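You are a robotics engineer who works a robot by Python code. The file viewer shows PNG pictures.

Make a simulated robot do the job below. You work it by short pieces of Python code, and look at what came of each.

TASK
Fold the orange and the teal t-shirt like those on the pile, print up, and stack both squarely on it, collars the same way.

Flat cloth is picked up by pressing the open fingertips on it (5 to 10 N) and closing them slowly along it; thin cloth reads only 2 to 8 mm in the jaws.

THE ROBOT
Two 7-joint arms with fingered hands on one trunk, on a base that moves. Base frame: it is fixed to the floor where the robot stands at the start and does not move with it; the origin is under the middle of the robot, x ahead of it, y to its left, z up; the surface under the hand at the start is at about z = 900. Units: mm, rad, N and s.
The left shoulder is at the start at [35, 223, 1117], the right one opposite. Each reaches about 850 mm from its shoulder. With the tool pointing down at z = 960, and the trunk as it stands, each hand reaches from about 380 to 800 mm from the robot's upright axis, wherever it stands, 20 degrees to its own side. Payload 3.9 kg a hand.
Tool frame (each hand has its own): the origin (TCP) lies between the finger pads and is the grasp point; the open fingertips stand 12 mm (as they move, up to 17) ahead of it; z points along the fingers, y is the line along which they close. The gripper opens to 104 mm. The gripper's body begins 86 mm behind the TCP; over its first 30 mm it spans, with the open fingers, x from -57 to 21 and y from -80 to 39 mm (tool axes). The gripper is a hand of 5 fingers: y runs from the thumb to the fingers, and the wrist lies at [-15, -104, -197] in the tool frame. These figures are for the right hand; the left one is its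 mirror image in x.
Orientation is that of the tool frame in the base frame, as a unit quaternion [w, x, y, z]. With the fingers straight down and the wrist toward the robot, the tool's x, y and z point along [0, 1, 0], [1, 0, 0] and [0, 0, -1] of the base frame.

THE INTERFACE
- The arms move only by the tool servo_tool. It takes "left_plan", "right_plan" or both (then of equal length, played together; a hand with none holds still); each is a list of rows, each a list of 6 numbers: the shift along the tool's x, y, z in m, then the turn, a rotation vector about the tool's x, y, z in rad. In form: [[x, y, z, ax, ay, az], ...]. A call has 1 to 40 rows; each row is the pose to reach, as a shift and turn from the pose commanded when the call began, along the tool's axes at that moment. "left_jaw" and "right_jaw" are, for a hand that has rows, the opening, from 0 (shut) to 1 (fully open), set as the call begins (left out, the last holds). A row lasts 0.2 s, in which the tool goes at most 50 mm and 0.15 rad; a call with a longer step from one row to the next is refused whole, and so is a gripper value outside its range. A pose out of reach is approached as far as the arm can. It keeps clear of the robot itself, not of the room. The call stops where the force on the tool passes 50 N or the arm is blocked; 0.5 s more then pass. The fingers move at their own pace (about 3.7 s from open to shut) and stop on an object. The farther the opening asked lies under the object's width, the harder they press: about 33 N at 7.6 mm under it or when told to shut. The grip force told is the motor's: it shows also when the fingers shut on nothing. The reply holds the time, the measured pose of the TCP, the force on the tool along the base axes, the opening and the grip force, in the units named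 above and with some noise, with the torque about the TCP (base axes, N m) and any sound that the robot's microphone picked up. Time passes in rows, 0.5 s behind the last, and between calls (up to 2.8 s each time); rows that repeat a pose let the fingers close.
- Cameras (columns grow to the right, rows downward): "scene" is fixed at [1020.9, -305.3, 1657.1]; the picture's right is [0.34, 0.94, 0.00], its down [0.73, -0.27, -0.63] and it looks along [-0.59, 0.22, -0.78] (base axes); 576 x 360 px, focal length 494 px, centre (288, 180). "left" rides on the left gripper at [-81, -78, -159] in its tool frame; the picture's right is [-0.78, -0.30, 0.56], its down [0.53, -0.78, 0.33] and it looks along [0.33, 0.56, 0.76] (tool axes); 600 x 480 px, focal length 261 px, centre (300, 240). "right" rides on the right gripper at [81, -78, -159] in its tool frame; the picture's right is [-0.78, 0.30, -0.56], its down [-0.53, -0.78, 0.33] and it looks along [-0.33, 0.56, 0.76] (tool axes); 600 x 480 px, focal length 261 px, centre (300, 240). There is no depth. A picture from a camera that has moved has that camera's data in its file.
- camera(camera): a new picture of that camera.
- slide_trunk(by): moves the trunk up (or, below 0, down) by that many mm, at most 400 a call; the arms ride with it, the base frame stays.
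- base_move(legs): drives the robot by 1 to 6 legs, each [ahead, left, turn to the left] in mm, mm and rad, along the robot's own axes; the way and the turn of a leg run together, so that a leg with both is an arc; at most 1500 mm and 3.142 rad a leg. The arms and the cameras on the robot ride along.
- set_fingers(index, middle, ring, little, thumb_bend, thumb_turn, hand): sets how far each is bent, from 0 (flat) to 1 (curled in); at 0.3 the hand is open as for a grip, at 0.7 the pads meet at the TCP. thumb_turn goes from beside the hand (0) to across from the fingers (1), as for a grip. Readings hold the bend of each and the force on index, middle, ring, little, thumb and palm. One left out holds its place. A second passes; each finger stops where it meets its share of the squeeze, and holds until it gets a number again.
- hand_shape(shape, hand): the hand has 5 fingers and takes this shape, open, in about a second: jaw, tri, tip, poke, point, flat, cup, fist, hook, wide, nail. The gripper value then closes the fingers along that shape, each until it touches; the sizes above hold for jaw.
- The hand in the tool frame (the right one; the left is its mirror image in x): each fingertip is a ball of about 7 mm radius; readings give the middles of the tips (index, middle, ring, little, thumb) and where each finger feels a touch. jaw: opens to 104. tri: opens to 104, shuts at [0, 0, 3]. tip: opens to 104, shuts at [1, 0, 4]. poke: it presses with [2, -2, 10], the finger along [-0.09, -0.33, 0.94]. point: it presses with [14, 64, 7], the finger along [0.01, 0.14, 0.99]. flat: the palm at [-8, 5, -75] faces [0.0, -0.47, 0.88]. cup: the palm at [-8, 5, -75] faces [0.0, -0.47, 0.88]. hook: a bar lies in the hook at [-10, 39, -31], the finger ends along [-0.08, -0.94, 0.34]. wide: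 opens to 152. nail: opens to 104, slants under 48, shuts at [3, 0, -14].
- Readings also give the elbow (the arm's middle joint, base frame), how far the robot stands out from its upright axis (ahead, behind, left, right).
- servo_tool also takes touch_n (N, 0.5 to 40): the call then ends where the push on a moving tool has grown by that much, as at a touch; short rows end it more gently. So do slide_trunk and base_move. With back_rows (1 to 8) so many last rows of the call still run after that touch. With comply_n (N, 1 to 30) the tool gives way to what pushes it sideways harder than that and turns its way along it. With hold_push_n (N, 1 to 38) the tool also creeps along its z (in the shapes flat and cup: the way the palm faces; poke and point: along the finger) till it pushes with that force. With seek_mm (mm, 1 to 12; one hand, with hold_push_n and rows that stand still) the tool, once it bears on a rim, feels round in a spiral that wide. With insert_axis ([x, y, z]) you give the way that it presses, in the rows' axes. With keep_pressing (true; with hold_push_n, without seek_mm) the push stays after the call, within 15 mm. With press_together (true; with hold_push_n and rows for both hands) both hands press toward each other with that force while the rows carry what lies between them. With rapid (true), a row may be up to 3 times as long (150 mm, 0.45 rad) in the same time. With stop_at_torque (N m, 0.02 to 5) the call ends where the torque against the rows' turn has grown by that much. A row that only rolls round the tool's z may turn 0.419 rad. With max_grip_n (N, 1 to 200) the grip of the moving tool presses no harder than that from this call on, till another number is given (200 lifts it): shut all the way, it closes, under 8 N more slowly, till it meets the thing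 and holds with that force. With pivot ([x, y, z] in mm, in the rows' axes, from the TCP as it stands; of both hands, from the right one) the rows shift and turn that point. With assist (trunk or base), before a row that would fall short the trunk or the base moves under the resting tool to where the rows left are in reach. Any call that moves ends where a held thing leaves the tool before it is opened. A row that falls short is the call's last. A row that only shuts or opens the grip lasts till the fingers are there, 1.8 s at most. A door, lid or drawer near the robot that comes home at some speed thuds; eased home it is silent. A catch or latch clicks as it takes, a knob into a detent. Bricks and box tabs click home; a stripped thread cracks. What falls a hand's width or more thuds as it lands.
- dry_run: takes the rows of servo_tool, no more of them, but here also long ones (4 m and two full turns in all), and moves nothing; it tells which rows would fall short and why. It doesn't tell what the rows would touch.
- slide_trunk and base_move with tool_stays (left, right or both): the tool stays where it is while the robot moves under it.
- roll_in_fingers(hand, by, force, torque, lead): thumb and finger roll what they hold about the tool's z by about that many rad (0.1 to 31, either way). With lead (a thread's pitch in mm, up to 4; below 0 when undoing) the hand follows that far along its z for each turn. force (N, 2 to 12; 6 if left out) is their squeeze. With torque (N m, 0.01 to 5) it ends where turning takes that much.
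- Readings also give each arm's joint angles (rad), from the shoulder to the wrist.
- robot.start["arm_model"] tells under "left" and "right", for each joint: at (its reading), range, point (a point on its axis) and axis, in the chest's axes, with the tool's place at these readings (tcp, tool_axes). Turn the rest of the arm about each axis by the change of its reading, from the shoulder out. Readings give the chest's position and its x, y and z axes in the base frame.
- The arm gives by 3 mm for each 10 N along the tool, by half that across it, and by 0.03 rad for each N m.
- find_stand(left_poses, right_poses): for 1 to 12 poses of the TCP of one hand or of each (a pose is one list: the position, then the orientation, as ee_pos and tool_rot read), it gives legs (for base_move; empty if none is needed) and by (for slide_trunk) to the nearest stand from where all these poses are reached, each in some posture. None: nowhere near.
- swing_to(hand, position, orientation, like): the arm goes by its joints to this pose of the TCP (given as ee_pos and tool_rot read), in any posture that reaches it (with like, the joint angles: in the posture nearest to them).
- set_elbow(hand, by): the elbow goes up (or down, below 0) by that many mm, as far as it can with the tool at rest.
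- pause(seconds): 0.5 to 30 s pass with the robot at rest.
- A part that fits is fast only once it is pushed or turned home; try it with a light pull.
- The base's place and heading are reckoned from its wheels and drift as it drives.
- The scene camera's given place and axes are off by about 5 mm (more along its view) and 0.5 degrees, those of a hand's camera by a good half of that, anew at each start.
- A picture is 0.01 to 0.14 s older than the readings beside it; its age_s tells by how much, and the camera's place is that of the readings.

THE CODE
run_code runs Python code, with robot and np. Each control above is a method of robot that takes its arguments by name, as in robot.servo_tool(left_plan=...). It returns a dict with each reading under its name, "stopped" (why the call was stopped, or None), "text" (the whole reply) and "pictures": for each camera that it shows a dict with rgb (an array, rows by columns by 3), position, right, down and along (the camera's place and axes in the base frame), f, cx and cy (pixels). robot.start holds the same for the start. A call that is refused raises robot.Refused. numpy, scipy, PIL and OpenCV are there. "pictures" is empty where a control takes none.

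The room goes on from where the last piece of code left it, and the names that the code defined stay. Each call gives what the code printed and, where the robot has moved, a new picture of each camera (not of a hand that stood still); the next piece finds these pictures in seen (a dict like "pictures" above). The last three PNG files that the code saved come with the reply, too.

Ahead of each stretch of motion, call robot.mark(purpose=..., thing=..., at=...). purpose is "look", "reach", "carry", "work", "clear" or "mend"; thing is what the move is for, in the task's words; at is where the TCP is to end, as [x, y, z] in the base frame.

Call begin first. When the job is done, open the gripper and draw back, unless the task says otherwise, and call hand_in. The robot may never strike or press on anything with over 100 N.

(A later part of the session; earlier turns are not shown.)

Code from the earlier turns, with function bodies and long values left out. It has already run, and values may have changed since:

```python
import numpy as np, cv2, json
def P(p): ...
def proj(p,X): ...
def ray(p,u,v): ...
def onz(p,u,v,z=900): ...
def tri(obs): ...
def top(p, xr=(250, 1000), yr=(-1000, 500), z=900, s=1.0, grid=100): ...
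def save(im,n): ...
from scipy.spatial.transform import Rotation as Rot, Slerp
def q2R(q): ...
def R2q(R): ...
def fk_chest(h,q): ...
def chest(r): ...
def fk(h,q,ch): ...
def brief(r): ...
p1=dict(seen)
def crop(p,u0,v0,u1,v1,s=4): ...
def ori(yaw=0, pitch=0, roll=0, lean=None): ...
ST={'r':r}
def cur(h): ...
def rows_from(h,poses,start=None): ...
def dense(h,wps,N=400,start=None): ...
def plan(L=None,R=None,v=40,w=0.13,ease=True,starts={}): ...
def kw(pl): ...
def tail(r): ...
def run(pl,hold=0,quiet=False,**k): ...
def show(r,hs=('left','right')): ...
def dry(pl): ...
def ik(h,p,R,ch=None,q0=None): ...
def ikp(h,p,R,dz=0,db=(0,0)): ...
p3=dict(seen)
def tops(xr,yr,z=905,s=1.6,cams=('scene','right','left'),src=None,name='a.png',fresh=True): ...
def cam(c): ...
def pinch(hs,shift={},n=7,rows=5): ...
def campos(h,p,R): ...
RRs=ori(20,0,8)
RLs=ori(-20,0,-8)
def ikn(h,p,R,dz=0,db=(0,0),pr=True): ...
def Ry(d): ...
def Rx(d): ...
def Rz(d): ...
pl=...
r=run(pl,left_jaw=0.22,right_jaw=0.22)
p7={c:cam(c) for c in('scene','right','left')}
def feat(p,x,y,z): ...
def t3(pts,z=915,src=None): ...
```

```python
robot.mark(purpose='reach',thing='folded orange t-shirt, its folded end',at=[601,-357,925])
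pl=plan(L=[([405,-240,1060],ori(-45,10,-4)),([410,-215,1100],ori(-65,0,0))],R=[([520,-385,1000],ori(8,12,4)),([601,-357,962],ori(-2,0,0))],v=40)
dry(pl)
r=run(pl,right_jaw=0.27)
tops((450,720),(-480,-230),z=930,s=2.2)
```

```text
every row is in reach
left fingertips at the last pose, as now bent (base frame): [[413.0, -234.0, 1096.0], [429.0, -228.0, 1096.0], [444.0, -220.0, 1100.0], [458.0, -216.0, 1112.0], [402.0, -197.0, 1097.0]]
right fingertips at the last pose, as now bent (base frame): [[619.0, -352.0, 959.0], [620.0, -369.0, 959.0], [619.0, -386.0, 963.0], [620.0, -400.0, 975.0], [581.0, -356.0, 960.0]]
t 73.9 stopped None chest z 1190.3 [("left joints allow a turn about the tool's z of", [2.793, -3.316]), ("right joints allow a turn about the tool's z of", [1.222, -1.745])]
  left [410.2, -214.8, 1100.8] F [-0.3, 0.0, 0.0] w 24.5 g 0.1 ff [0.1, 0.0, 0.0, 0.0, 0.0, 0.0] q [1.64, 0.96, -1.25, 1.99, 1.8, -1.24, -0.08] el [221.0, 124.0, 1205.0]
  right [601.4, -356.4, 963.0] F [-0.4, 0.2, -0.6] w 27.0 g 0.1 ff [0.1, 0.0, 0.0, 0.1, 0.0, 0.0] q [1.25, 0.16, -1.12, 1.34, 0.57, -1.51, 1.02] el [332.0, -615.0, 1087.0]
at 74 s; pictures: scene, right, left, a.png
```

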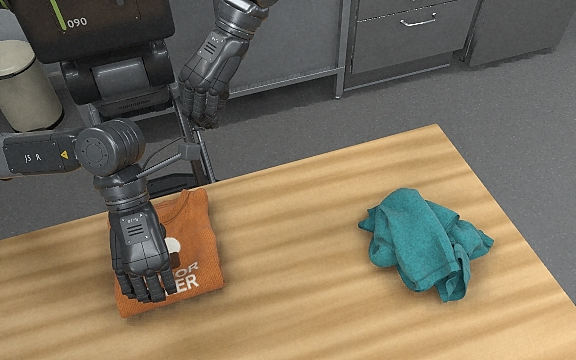

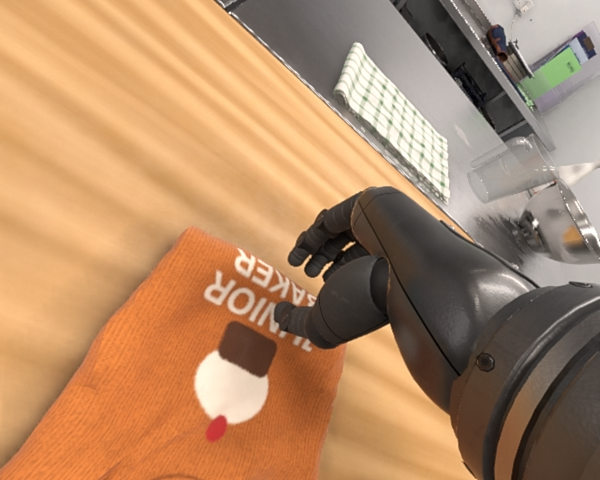

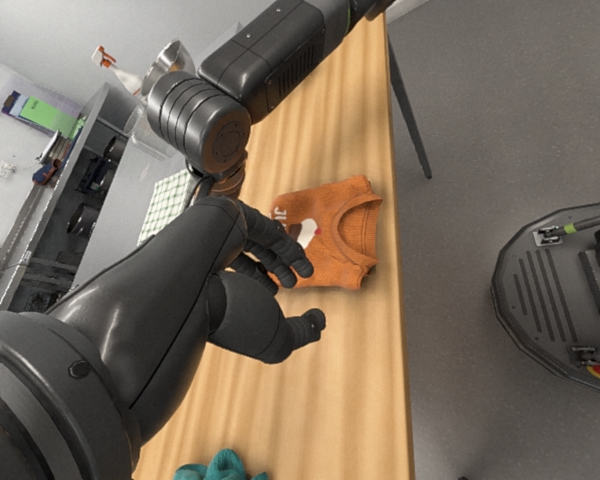

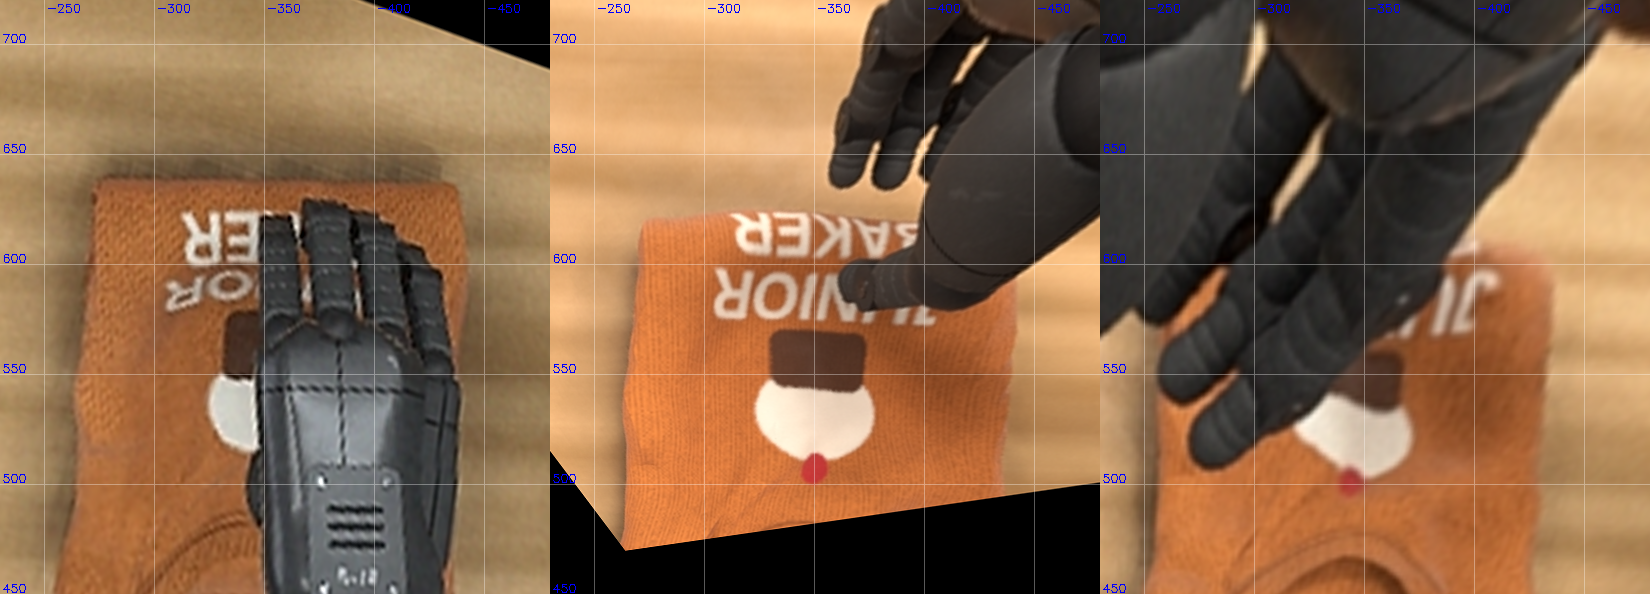

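```python
robot.mark(purpose='reach',thing='folded orange t-shirt, its folded end',at=[594,-353,918])
r=run(plan(R=[([594,-353,928],ori(-2))],v=14),quiet=True)
robot.mark(purpose='work',thing='folded orange t-shirt, pinch up',at=[588,-353,916])
pinch(('right',),dict(right=-6),n=8,rows=7)
robot.mark(purpose='carry',thing='folded orange t-shirt',at=[620,-830,965])
r=run(plan(R=[([575,-353,955],ori(-2)),([545,-353,1020],ori(-2))],v=22))
```

```text
t 77.7 stopped None chest z 1190.4 [('left_mean force', [-0.36, 0.05, -0.04]), ('right_mean force', [0.18, 0.27, 4.01]), ("right joints allow a turn about the tool's z of", [1.222, -1.745])]
  right [594.1, -353.0, 916.5] F [0.2, 0.3, 7.8] w 29.8 g 0.2 ff [0.0, 0.1, 0.1, 0.0, 0.0, 0.1] q [1.17, 0.16, -1.15, 1.35, 0.5, -1.45, 1.06] el [323.0, -614.0, 1061.0]
t 79.6 stopped None chest z 1190.3 [('left_mean force', [-0.33, 0.09, -0.11]), ('right_mean force', [0.2, 0.34, 7.24]), ("right joints allow a turn about the tool's z of", [1.222, -1.92])]
  right [588.4, -352.0, 916.3] F [0.0, 1.0, 7.2] w 0.0 g 32.7 ff [0.1, 0.0, 0.0, 0.1, 0.0, 0.0] q [1.16, 0.17, -1.15, 1.37, 0.5, -1.47, 1.07] el [321.0, -616.0, 1059.0]
t 81.6 stopped None chest z 1190.3 [("right joints allow a turn about the tool's z of", [1.745, -2.443])]
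  right [544.3, -353.5, 1014.8] F [0.3, 0.2, -0.8] w 0.0 g 32.7 ff [0.0, 0.1, 0.1, 0.0, 0.0, 0.0] q [1.3, 0.2, -1.1, 1.6, 0.64, -1.73, 1.12] el [335.0, -628.0, 1103.0]
at 82 s; pictures: scene, right
```

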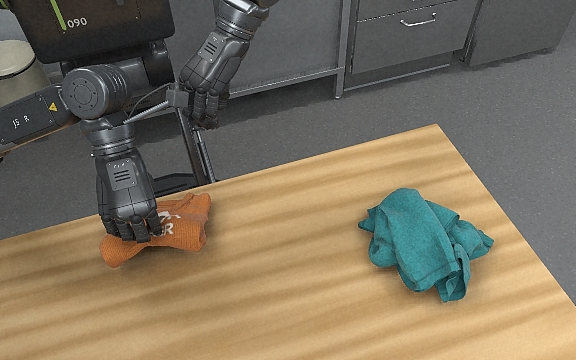

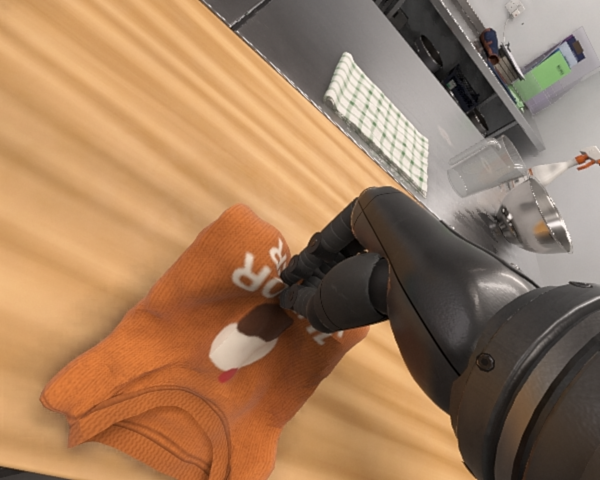

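```python
wp=[([535,-358,1090],ori(2)),([540,-385,1150],ori(25,-2)),([560,-445,1170],ori(75,-14)),([585,-515,1170],ori(130,-32)),([600,-570,1170],ori(185,-42))]
for p,R in wp: ikn('right',p,R)
pl=plan(R=wp,v=28,w=0.11); print(len(pl['right']))
d=dry(pl)
```

```text
right [535, -358, 1090] err 0.0 margin 0.61 [ 1.88  0.33 -1.63  1.61  1.22 -1.4   1.3 ] el [ 328. -662. 1276.] wr [ 431. -377. 1287.]
right [540, -385, 1150] err 0.0 margin 0.68 [ 1.88  0.44 -1.46  1.53  1.43 -1.33  0.7 ] el [ 316. -697. 1276.] wr [ 458. -440. 1351.]
right [560, -445, 1170] err 0.0 margin 0.41 [ 1.87  0.33 -1.4   0.96  1.87 -1.6  -0.59] el [ 328. -662. 1279.] wr [ 560. -501. 1387.]
right [585, -515, 1170] err 0.0 margin 0.15 [ 1.97  0.21 -1.65  0.71  1.9  -1.86 -1.71] el [ 326. -624. 1307.] wr [ 586. -493. 1393.]
right [600, -570, 1170] err 0.0 margin 0.26 [ 2.    0.5  -1.66  1.11  1.8  -1.75 -2.61] el [ 297. -716. 1306.] wr [ 545. -560. 1386.]
34
right hand would fall short: row 33, 34 (row 33: joint 3, 7 at its end (1 is at the shoulder); short by 2.0 mm and 0.541 rad; another posture of the arm reaches the last pose; with assist the robot looks for a place from which the rows are in reach)
right fingertips at the last pose, as now bent (base frame): [[600.0, -577.0, 1164.0], [599.0, -560.0, 1166.0], [597.0, -543.0, 1170.0], [586.0, -530.0, 1177.0], [608.0, -570.0, 1174.0]]
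at 85 s; pictures: scene
```

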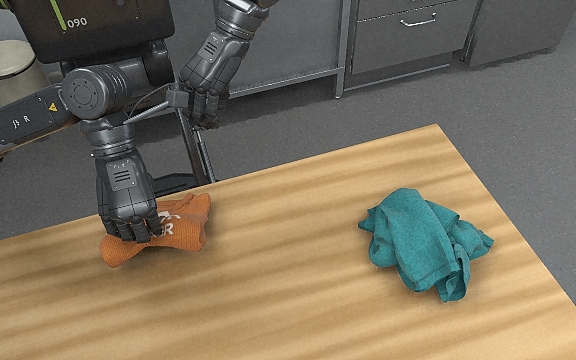

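```python
def dr(L=None,R=None,**k):
    pl=plan(L=L,R=R,v=45,w=0.14,**k)
    r=robot.dry_run(**kw({h:ps[:40] for h,ps in pl.items()})); t=r['text'].split('\n')
    return len(next(iter(pl.values()))),[l[:230] for l in t if 'fingertips' not in l]
for x,y,z,pt in[(570,-540,1160,-42),(560,-500,1160,-42),(560,-540,1160,-55),(530,-500,1160,-42),(560,-460,1160,-42),(560,-500,1160,-30)]:
    wp=[([530,-358,1090],ori(2)),([515,-385,1150],ori(25,-2)),([515,(y-385)/2,1165],ori(75,-14)),([530,y+15,1165],ori(130,pt+10)),([x,y,z],ori(185,pt))]
    dx=x-600
    wp2=[([x-80,y-6,1080],ori(185,pt+8)),([x-170,y-14,965],ori(185,-20))]
    print(x,y,z,pt,dr(R=wp),dr(R=wp+wp2))
```

```text
570 -540 1160 -42 (27, ['right hand would fall short: row 26, 27 (row 26: joint 3, 7 at its end (1 is at the shoulder); short by 1.0 mm and 0.716 rad; another posture of the arm reaches the last pose; with assist the robot looks for a place from which the']) (32, ['right hand would fall short: row 25, 26, 27, 28, 29, 30, 31, 32 (row 25: joint 3, 7 at its end (1 is at the shoulder); short by 1.0 mm and 0.733 rad; another posture of the arm reaches the last pose; with assist the robot looks fo'])
560 -500 1160 -42 (27, ['right hand would fall short: row 26, 27 (row 26: joint 3, 7 at its end (1 is at the shoulder); short by 2.0 mm and 0.768 rad; another posture of the arm reaches the last pose; with assist the robot looks for a place from which the']) (32, ['right hand would fall short: row 25, 26, 27, 28, 29, 30, 31, 32 (row 25: joint 3, 7 at its end (1 is at the shoulder); short by 2.0 mm and 0.768 rad; another posture of the arm reaches the last pose; with assist the robot looks fo'])
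560 -540 1160 -55 (27, ['right hand would fall short: row 26, 27 (row 26: joint 3, 7 at its end (1 is at the shoulder); short by 2.0 mm and 0.89 rad; another posture of the arm reaches the last pose; with assist the robot looks for a place from which the ']) (33, ['right hand would fall short: row 26, 27, 28, 29, 30, 31, 32, 33 (row 26: joint 3, 7 at its end (1 is at the shoulder); short by 1.0 mm and 0.89 rad; another posture of the arm reaches the last pose; with assist the robot looks for'])
530 -500 1160 -42 (27, ['right hand would fall short: row 26, 27 (row 26: joint 3, 7 at its end (1 is at the shoulder); short by 1.0 mm and 0.838 rad; another posture of the arm reaches the last pose; with assist the robot looks for a place from which the']) (32, ['right hand would fall short: row 25, 26, 27, 28, 29, 30, 31, 32 (row 25: joint 3, 7 at its end (1 is at the shoulder); short by 2.0 mm and 0.855 rad; another posture of the arm reaches the last pose; with assist the robot looks fo'])
560 -460 1160 -42 (27, ['right hand would fall short: row 26, 27 (row 26: joint 3, 7 at its end (1 is at the shoulder); short by 1.0 mm and 0.785 rad; another posture of the arm reaches the last pose; with assist the robot looks for a place from which the']) (32, ['right hand would fall short: row 25, 26, 27, 28, 29, 30, 31, 32 (row 25: joint 3, 7 at its end (1 is at the shoulder); short by 2.0 mm and 0.803 rad; another posture of the arm reaches the last pose; with assist the robot looks fo'])
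560 -500 1160 -30 (26, ['right hand would fall short: row 25, 26 (row 25: joint 3, 7 at its end (1 is at the shoulder); short by 2.0 mm and 0.646 rad; another posture of the arm reaches the last pose; with assist the robot looks for a place from which the']) (32, ['right hand would fall short: row 25, 26, 27, 28, 29, 30, 31, 32 (row 25: joint 3, 7 at its end (1 is at the shoulder); short by 1.0 mm and 0.646 rad; another posture of the arm reaches the last pose; with assist the robot looks fo'])
at 86 s; pictures: scene
```

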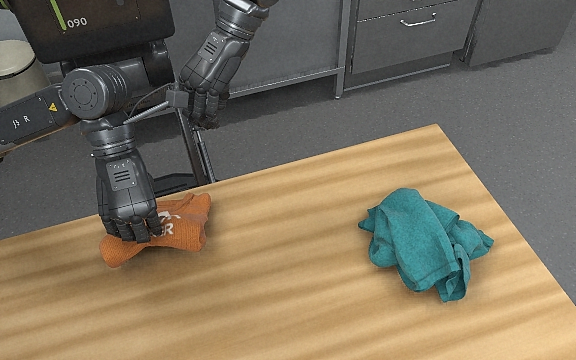

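```python
def rows_from(h,poses,start=None):
    p0,R0=start or cur(h); out=[]; prev=np.zeros(3)
    for p,R in poses:
        v=Rot.from_matrix(R0.T@R).as_rotvec(); n=np.linalg.norm(v)
        if n>1:
            alt=v/n*(n-2*np.pi)
            if np.linalg.norm(alt-prev)<np.linalg.norm(v-prev): v=alt
        prev=v; out.append(list((R0.T@(np.asarray(p,float)-p0))/1000)+list(v))
    return out
for x,y,z,pt in[(590,-560,1160,-42),(570,-540,1160,-42)]:
    wp=[([530,-358,1090],ori(2)),([525,-385,1150],ori(25,-2)),([535,(y-385)/2,1165],ori(75,-14)),([555,y+15,1165],ori(130,pt+10)),([x,y,z],ori(185,pt))]
    wp2=[([x-80,y-6,1080],ori(185,pt+8)),([x-170,y-14,965],ori(185,-20))]
    print(x,y,z,pt,dr(R=wp),dr(R=wp+wp2))
```

```text
590 -560 1160 -42 (27, ['every row is in reach']) (32, ['every row is in reach'])
570 -540 1160 -42 (27, ['every row is in reach']) (32, ['every row is in reach'])
at 86 s; pictures: scene
```

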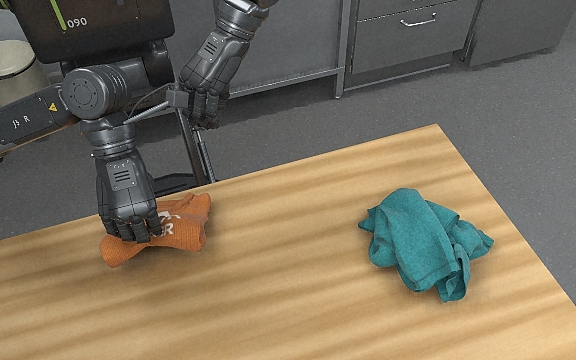

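```python
x,y,z,pt=585,-555,1165,-38
wp=[([530,-358,1090],ori(2)),([525,-385,1155],ori(25,-2)),([535,(y-385)/2,1168],ori(75,-12)),([555,y+15,1168],ori(130,pt+10)),([x,y,z],ori(185,pt))]
r=run(plan(R=wp,v=28,w=0.11))
pl_=cam('left'); save(crop(pl_,150,0,450,300,3),'a.png')
```

```text
t 93.5 stopped None chest z 1191.1 [("right joints allow a turn about the tool's z of", [5.236, -0.698])]
  right [584.6, -556.0, 1164.8] F [-0.2, 0.0, -0.6] w 0.0 g 33.3 ff [0.1, 0.0, 0.1, 0.1, 0.0, 0.0] q [1.94, 0.48, -1.54, 1.12, 1.76, -1.85, -2.54] el [305.0, -712.0, 1293.0]
at 94 s; pictures: scene, right, a.png
```

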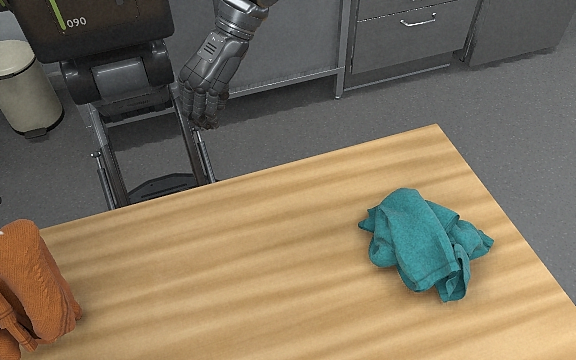

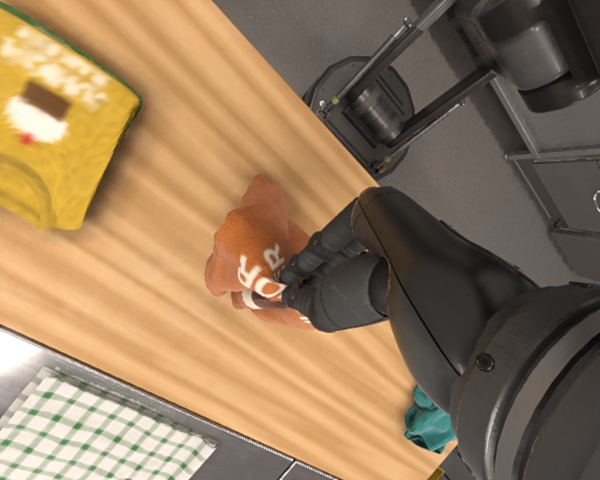

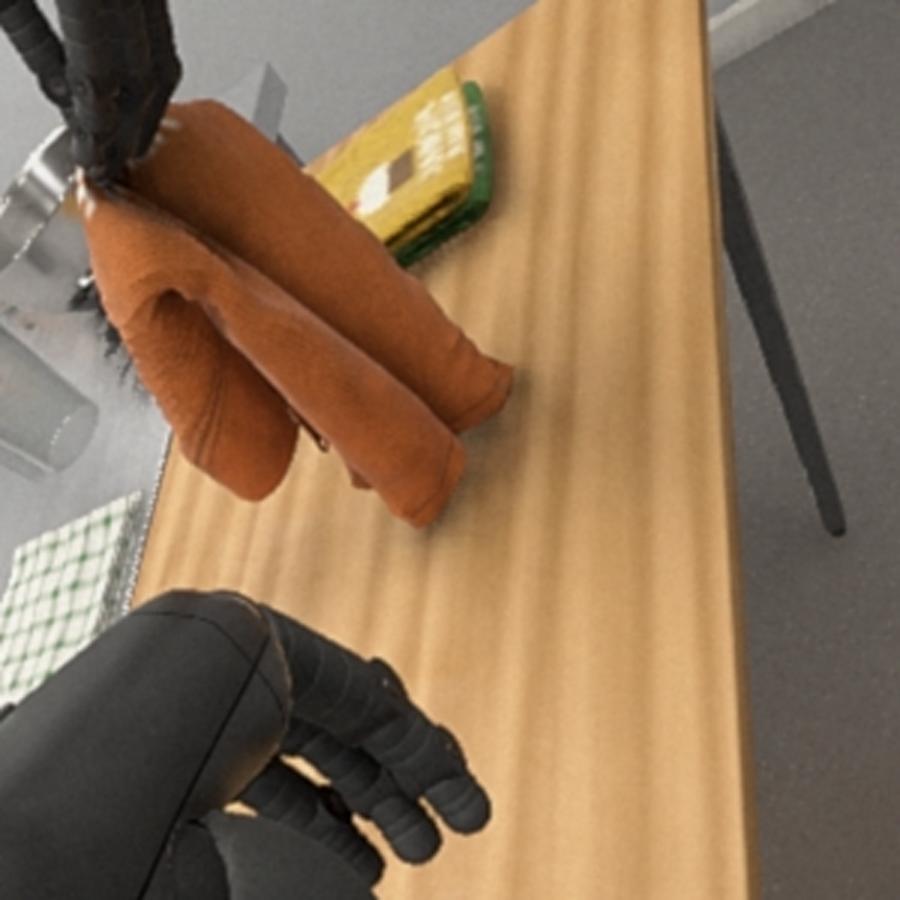

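```python
p8={c:cam(c) for c in('scene','right','left')}
print('hem R',tri([(p8['left'],320,122),(p8['right'],261,175)]))
print('hem L',tri([(p8['left'],290,175.7),(p8['scene'],80,314)]))
print('chest L',tri([(p8['left'],236,165.7),(p8['scene'],48,342)]))
save(np.hstack([crop(p8['scene'],0,200,120,360,6),crop(p8['right'],190,170,330,330,6)]),'a.png')
save(top(p8['right'],xr=(520,850),yr=(-980,-680),z=936,s=2,grid=50),'b.png')
```

```text
hem R (array([ 519.15738561, -605.85998117,  904.13608766]), [[0.8, -0.8], [-0.3, 1.4]])
hem L (array([ 591.32045262, -502.51341027,  899.84120458]), [[0.2, -1.5], [1.9, 0.4]])
chest L (array([ 670.37015378, -516.91964017,  979.97665615]), [[0.2, -6.9], [10.1, 2.2]])
at 94 s; pictures: a.png, b.png
```

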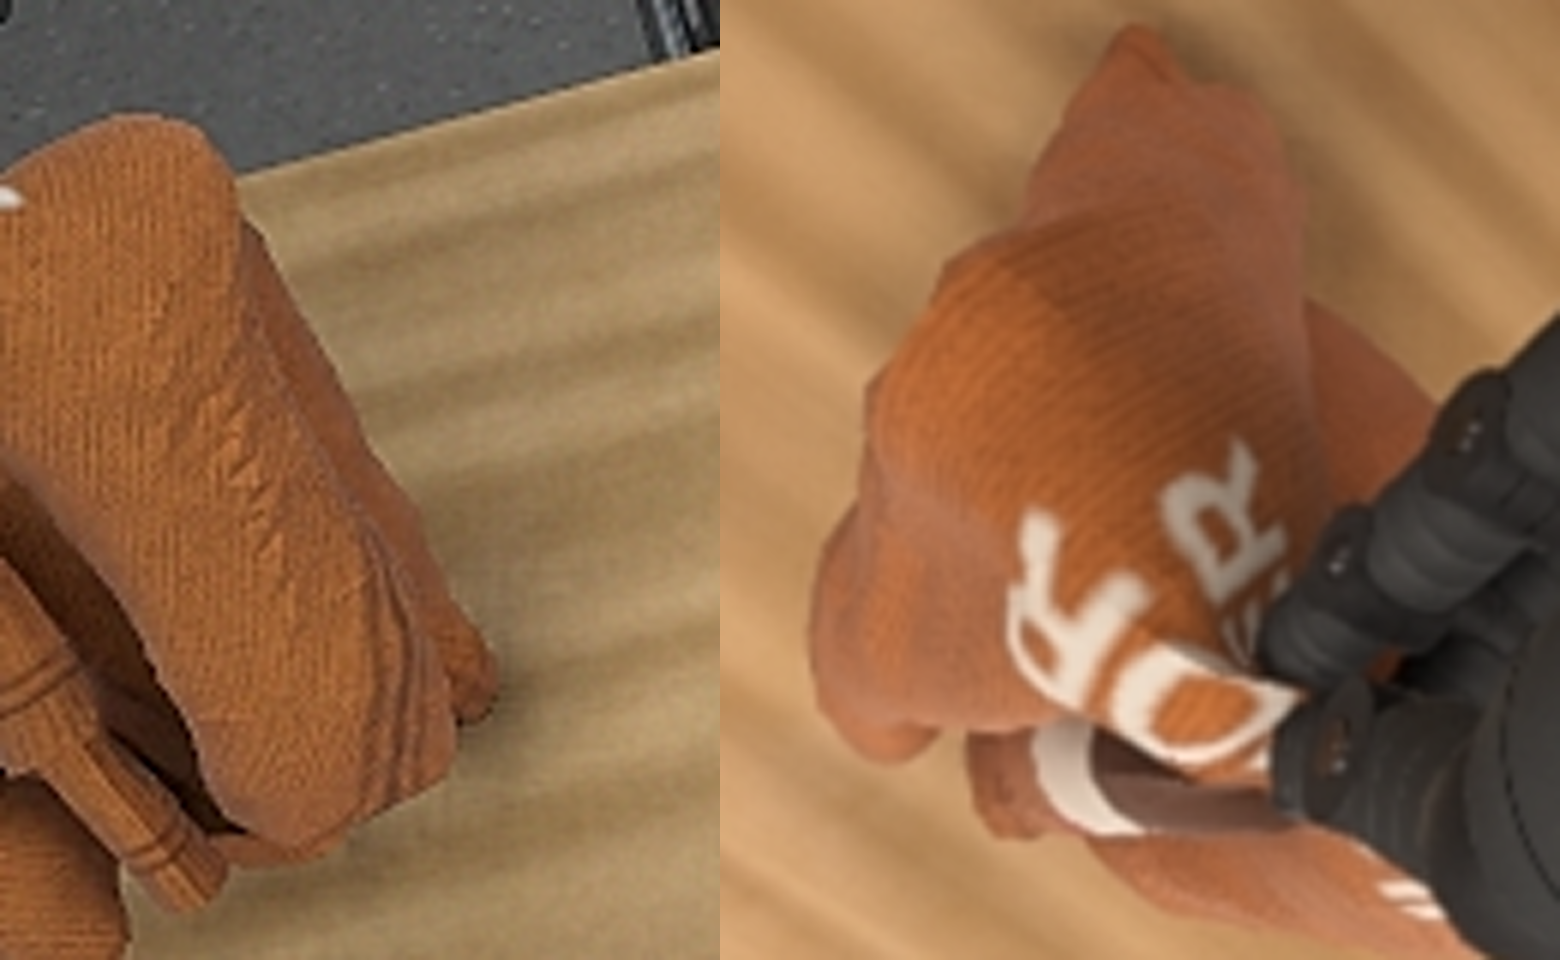

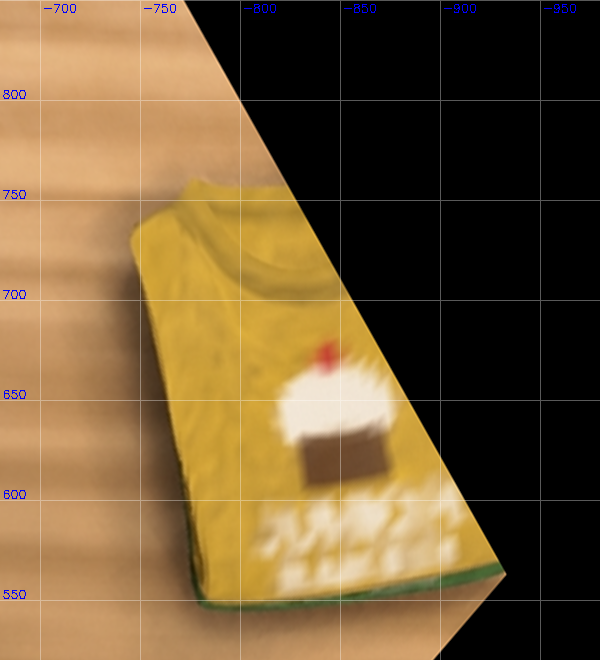

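```python
ims=[top(p,xr=(350,960),yr=(-1060,-680),z=zz,s=1.1,grid=50) for p,zz in((p1['right'],900),(p8['right'],900),(p3['left'],900),(p8['left'],900))]
save(np.hstack(ims),'a.png')
ims=[top(p,xr=(500,850),yr=(-960,-690),z=936,s=1.6,grid=50) for p in(p1['right'],p8['right'],p3['left'],p8['left'])]
save(np.hstack(ims),'b.png')
print(p8['right']['position'],p8['right']['along'],cur('right')[0]+cur('right')[1]@np.array([81,-78,-159]))
```

```text
[ 554.1 -640.5 1337.6] [ 0.0086  0.3376 -0.9413] [ 553.60385672 -640.35280012 1337.57107459]
at 94 s; pictures: a.png, b.png
```

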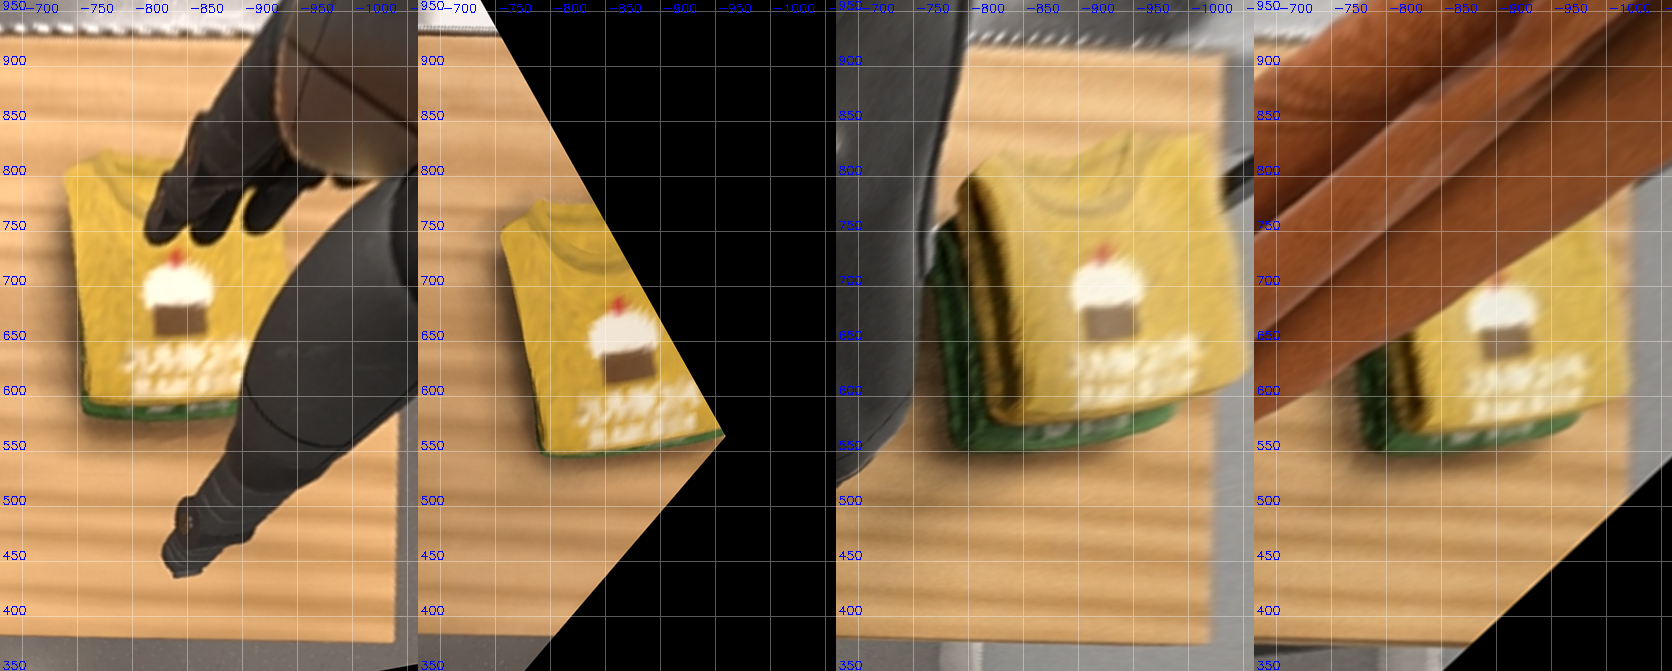

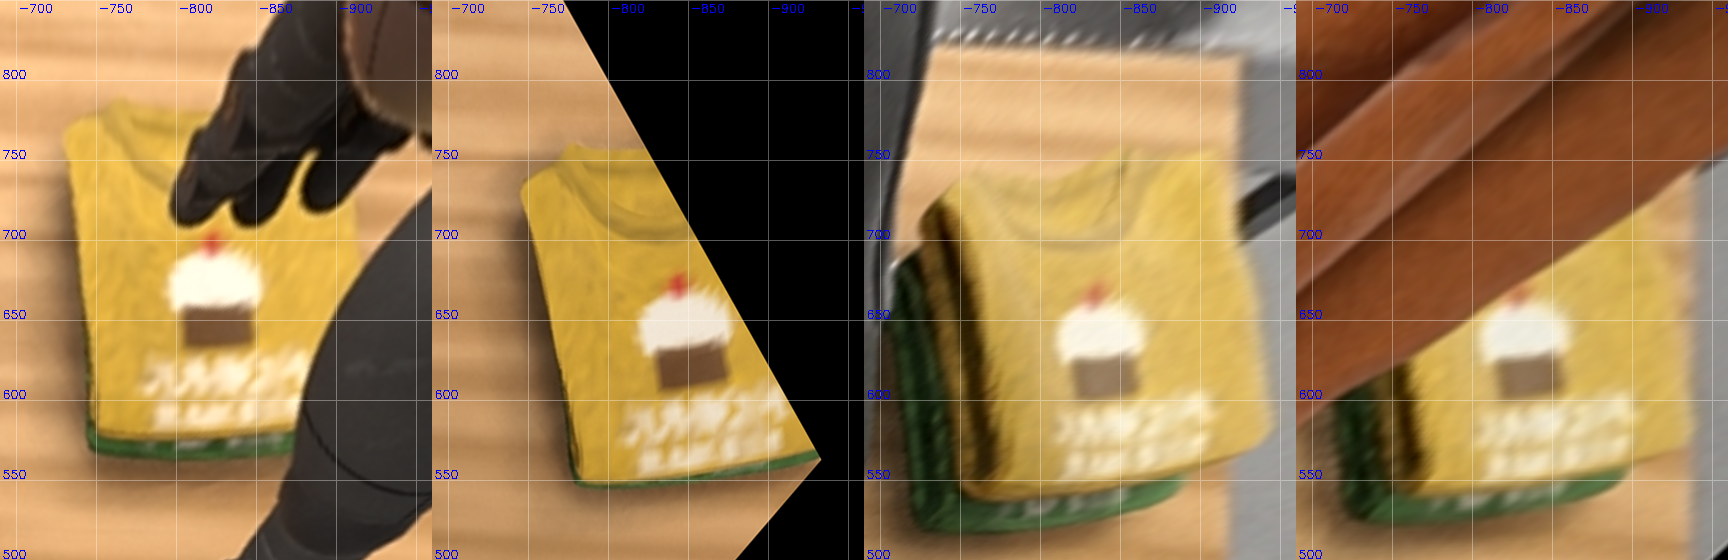

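```python
robot.mark(purpose='carry',thing='folded orange t-shirt, turned collar away',at=[590,-460,930])
r=run(plan(R=[([585,-552,1200],ori(187,-44))],v=20),quiet=True)
r=robot.base_move(legs=[[185,90,0]]); ST['r']=r; show(r); print(r['robot x, y, heading'])
p9={c:cam(c) for c in('scene','right','left')}
save(np.hstack([crop(p9['left'],150,0,450,300,3),crop(p9['right'],170,130,350,355,4)]),'a.png')
```

```text
t 98.5 stopped None chest z 1191.1 []
  left [594.0, -124.2, 1100.6] F [-0.8, 0.6, -0.1] w 24.5 g 0.1 ff [0.0, 0.0, 0.0, 0.1, 0.0, 0.0] q [1.66, 0.97, -1.28, 2.0, 1.8, -1.23, -0.08] el [404.0, 217.0, 1208.0]
  right [766.5, -461.5, 1200.0] F [-0.2, 0.3, -0.8] w 0.0 g 33.0 ff [0.0, 0.0, 0.1, 0.0, 0.1, 0.0] q [1.99, 0.5, -1.51, 1.17, 1.73, -1.84, -2.55] el [480.0, -627.0, 1305.0]
[189.0, -266.9, -0.003]
at 99 s; pictures: scene, right, left, a.png
```

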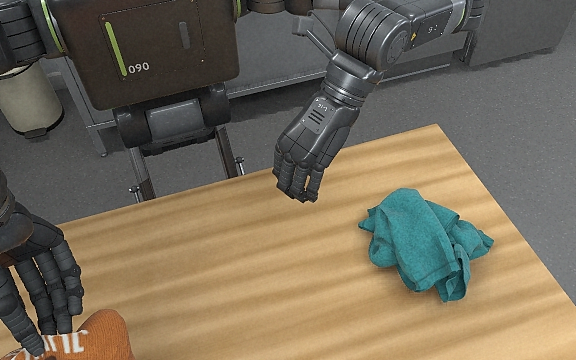

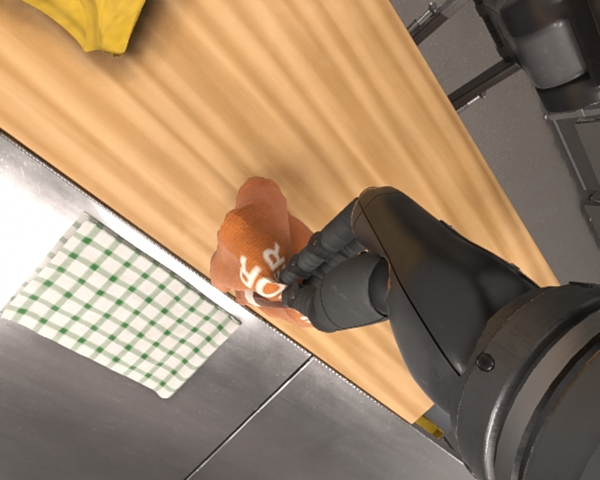

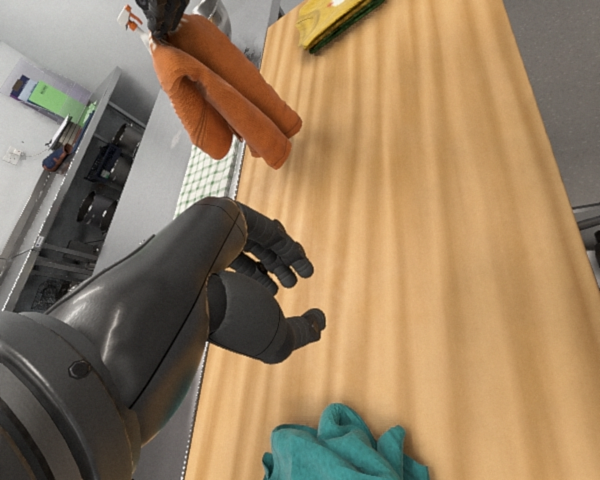

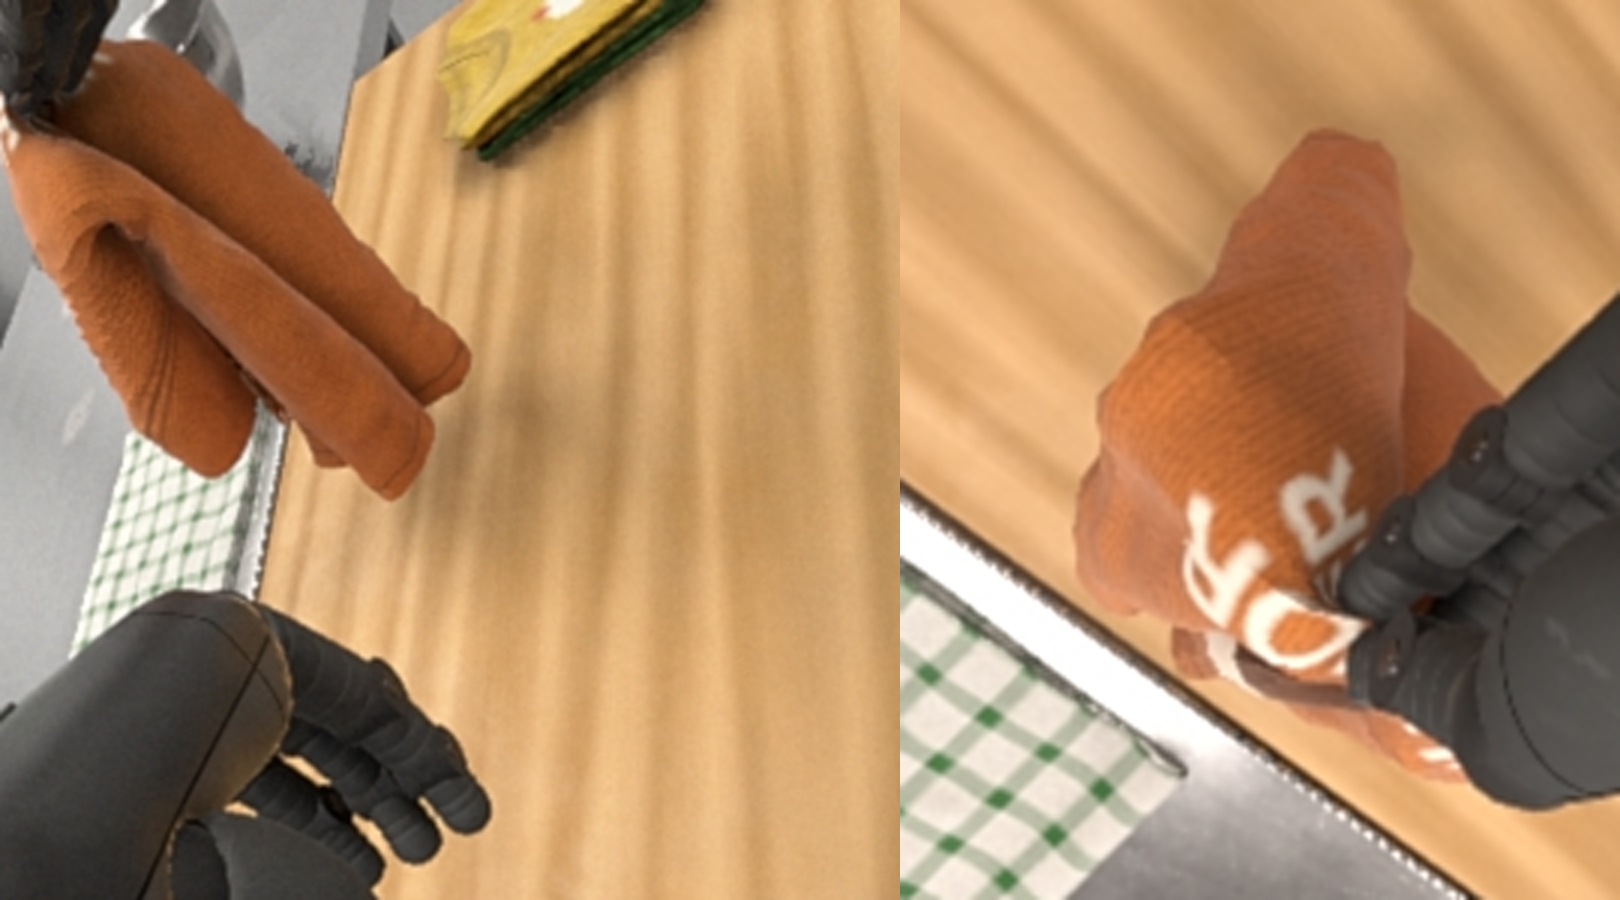

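```python
r=run(plan(R=[([745,-461,1168],ori(186,-42)),([700,-462,1130],ori(185,-40)),([690,-462,1100],ori(184,-38))],v=16))
p9={c:cam(c) for c in('scene','right','left')}
save(np.hstack([crop(p9['left'],170,0,420,250,4),crop(p9['right'],170,130,370,380,4)]),'a.png')
```

```text
t 104.0 stopped None chest z 1190.3 [("right joints allow a turn about the tool's z of", [4.014, -1.222])]
  right [691.5, -462.1, 1099.3] F [-0.1, 0.4, -0.6] w 0.0 g 32.6 ff [0.0, 0.0, 0.0, 0.0, 0.1, 0.1] q [1.86, 0.69, -1.53, 1.62, 1.77, -1.75, -2.26] el [462.0, -681.0, 1259.0]
at 104 s; pictures: scene, right, a.png
```

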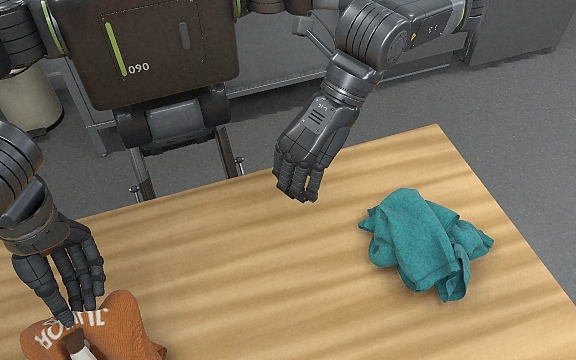

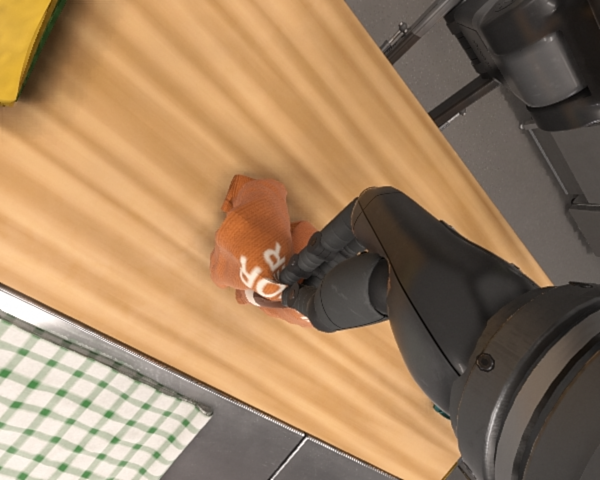

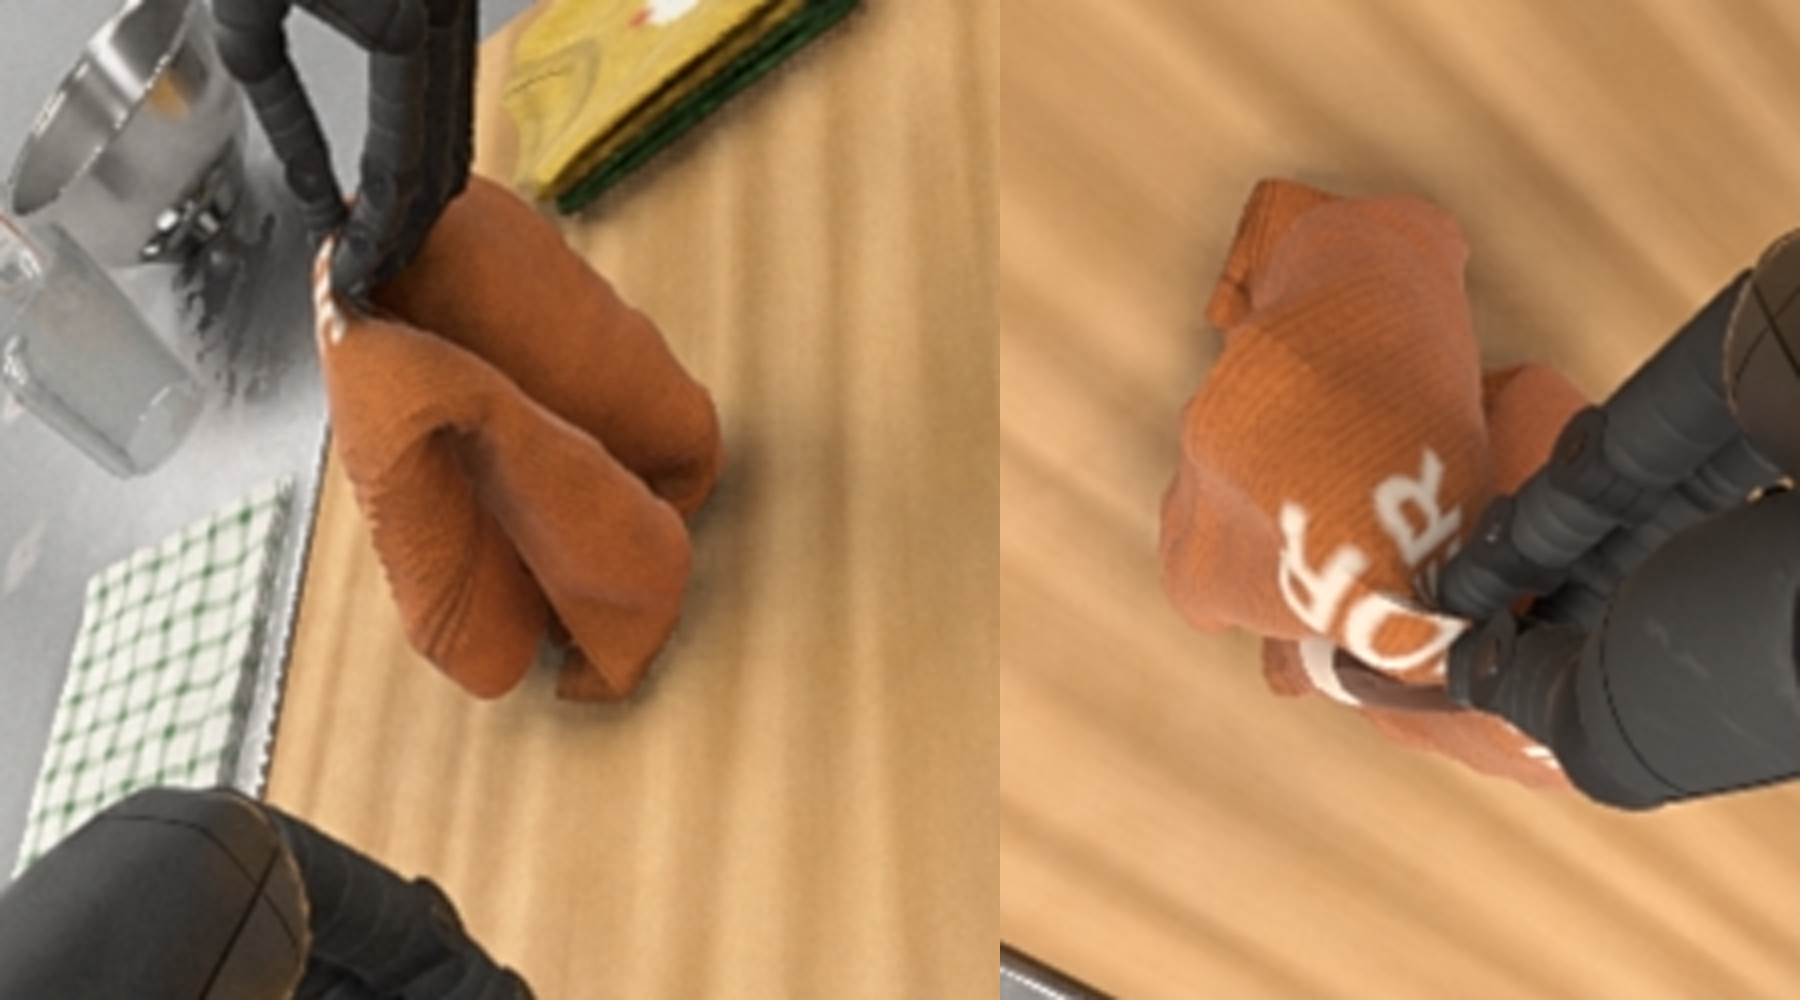

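```python
r=run(plan(R=[([668,-463,1068],ori(184,-35)),([618,-464,1010],ori(183,-30)),([565,-465,945],ori(182,-22))],v=16))
p9={c:cam(c) for c in('scene','right','left')}
save(np.hstack([crop(p9['left'],220,30,420,230,4),crop(p9['scene'],20,160,220,360,4)]),'a.png')
```

```text
t 107.5 stopped None chest z 1189.4 [("right joints allow a turn about the tool's z of", [2.618, -2.094])]
  right [564.8, -465.4, 945.4] F [0.2, 0.2, 0.1] w 0.0 g 32.9 ff [0.0, 0.1, 0.0, 0.1, 0.0, 0.1] q [1.62, 0.83, -1.67, 1.97, 1.79, -1.61, -2.04] el [443.0, -716.0, 1192.9]
at 108 s; pictures: scene, right, a.png
```

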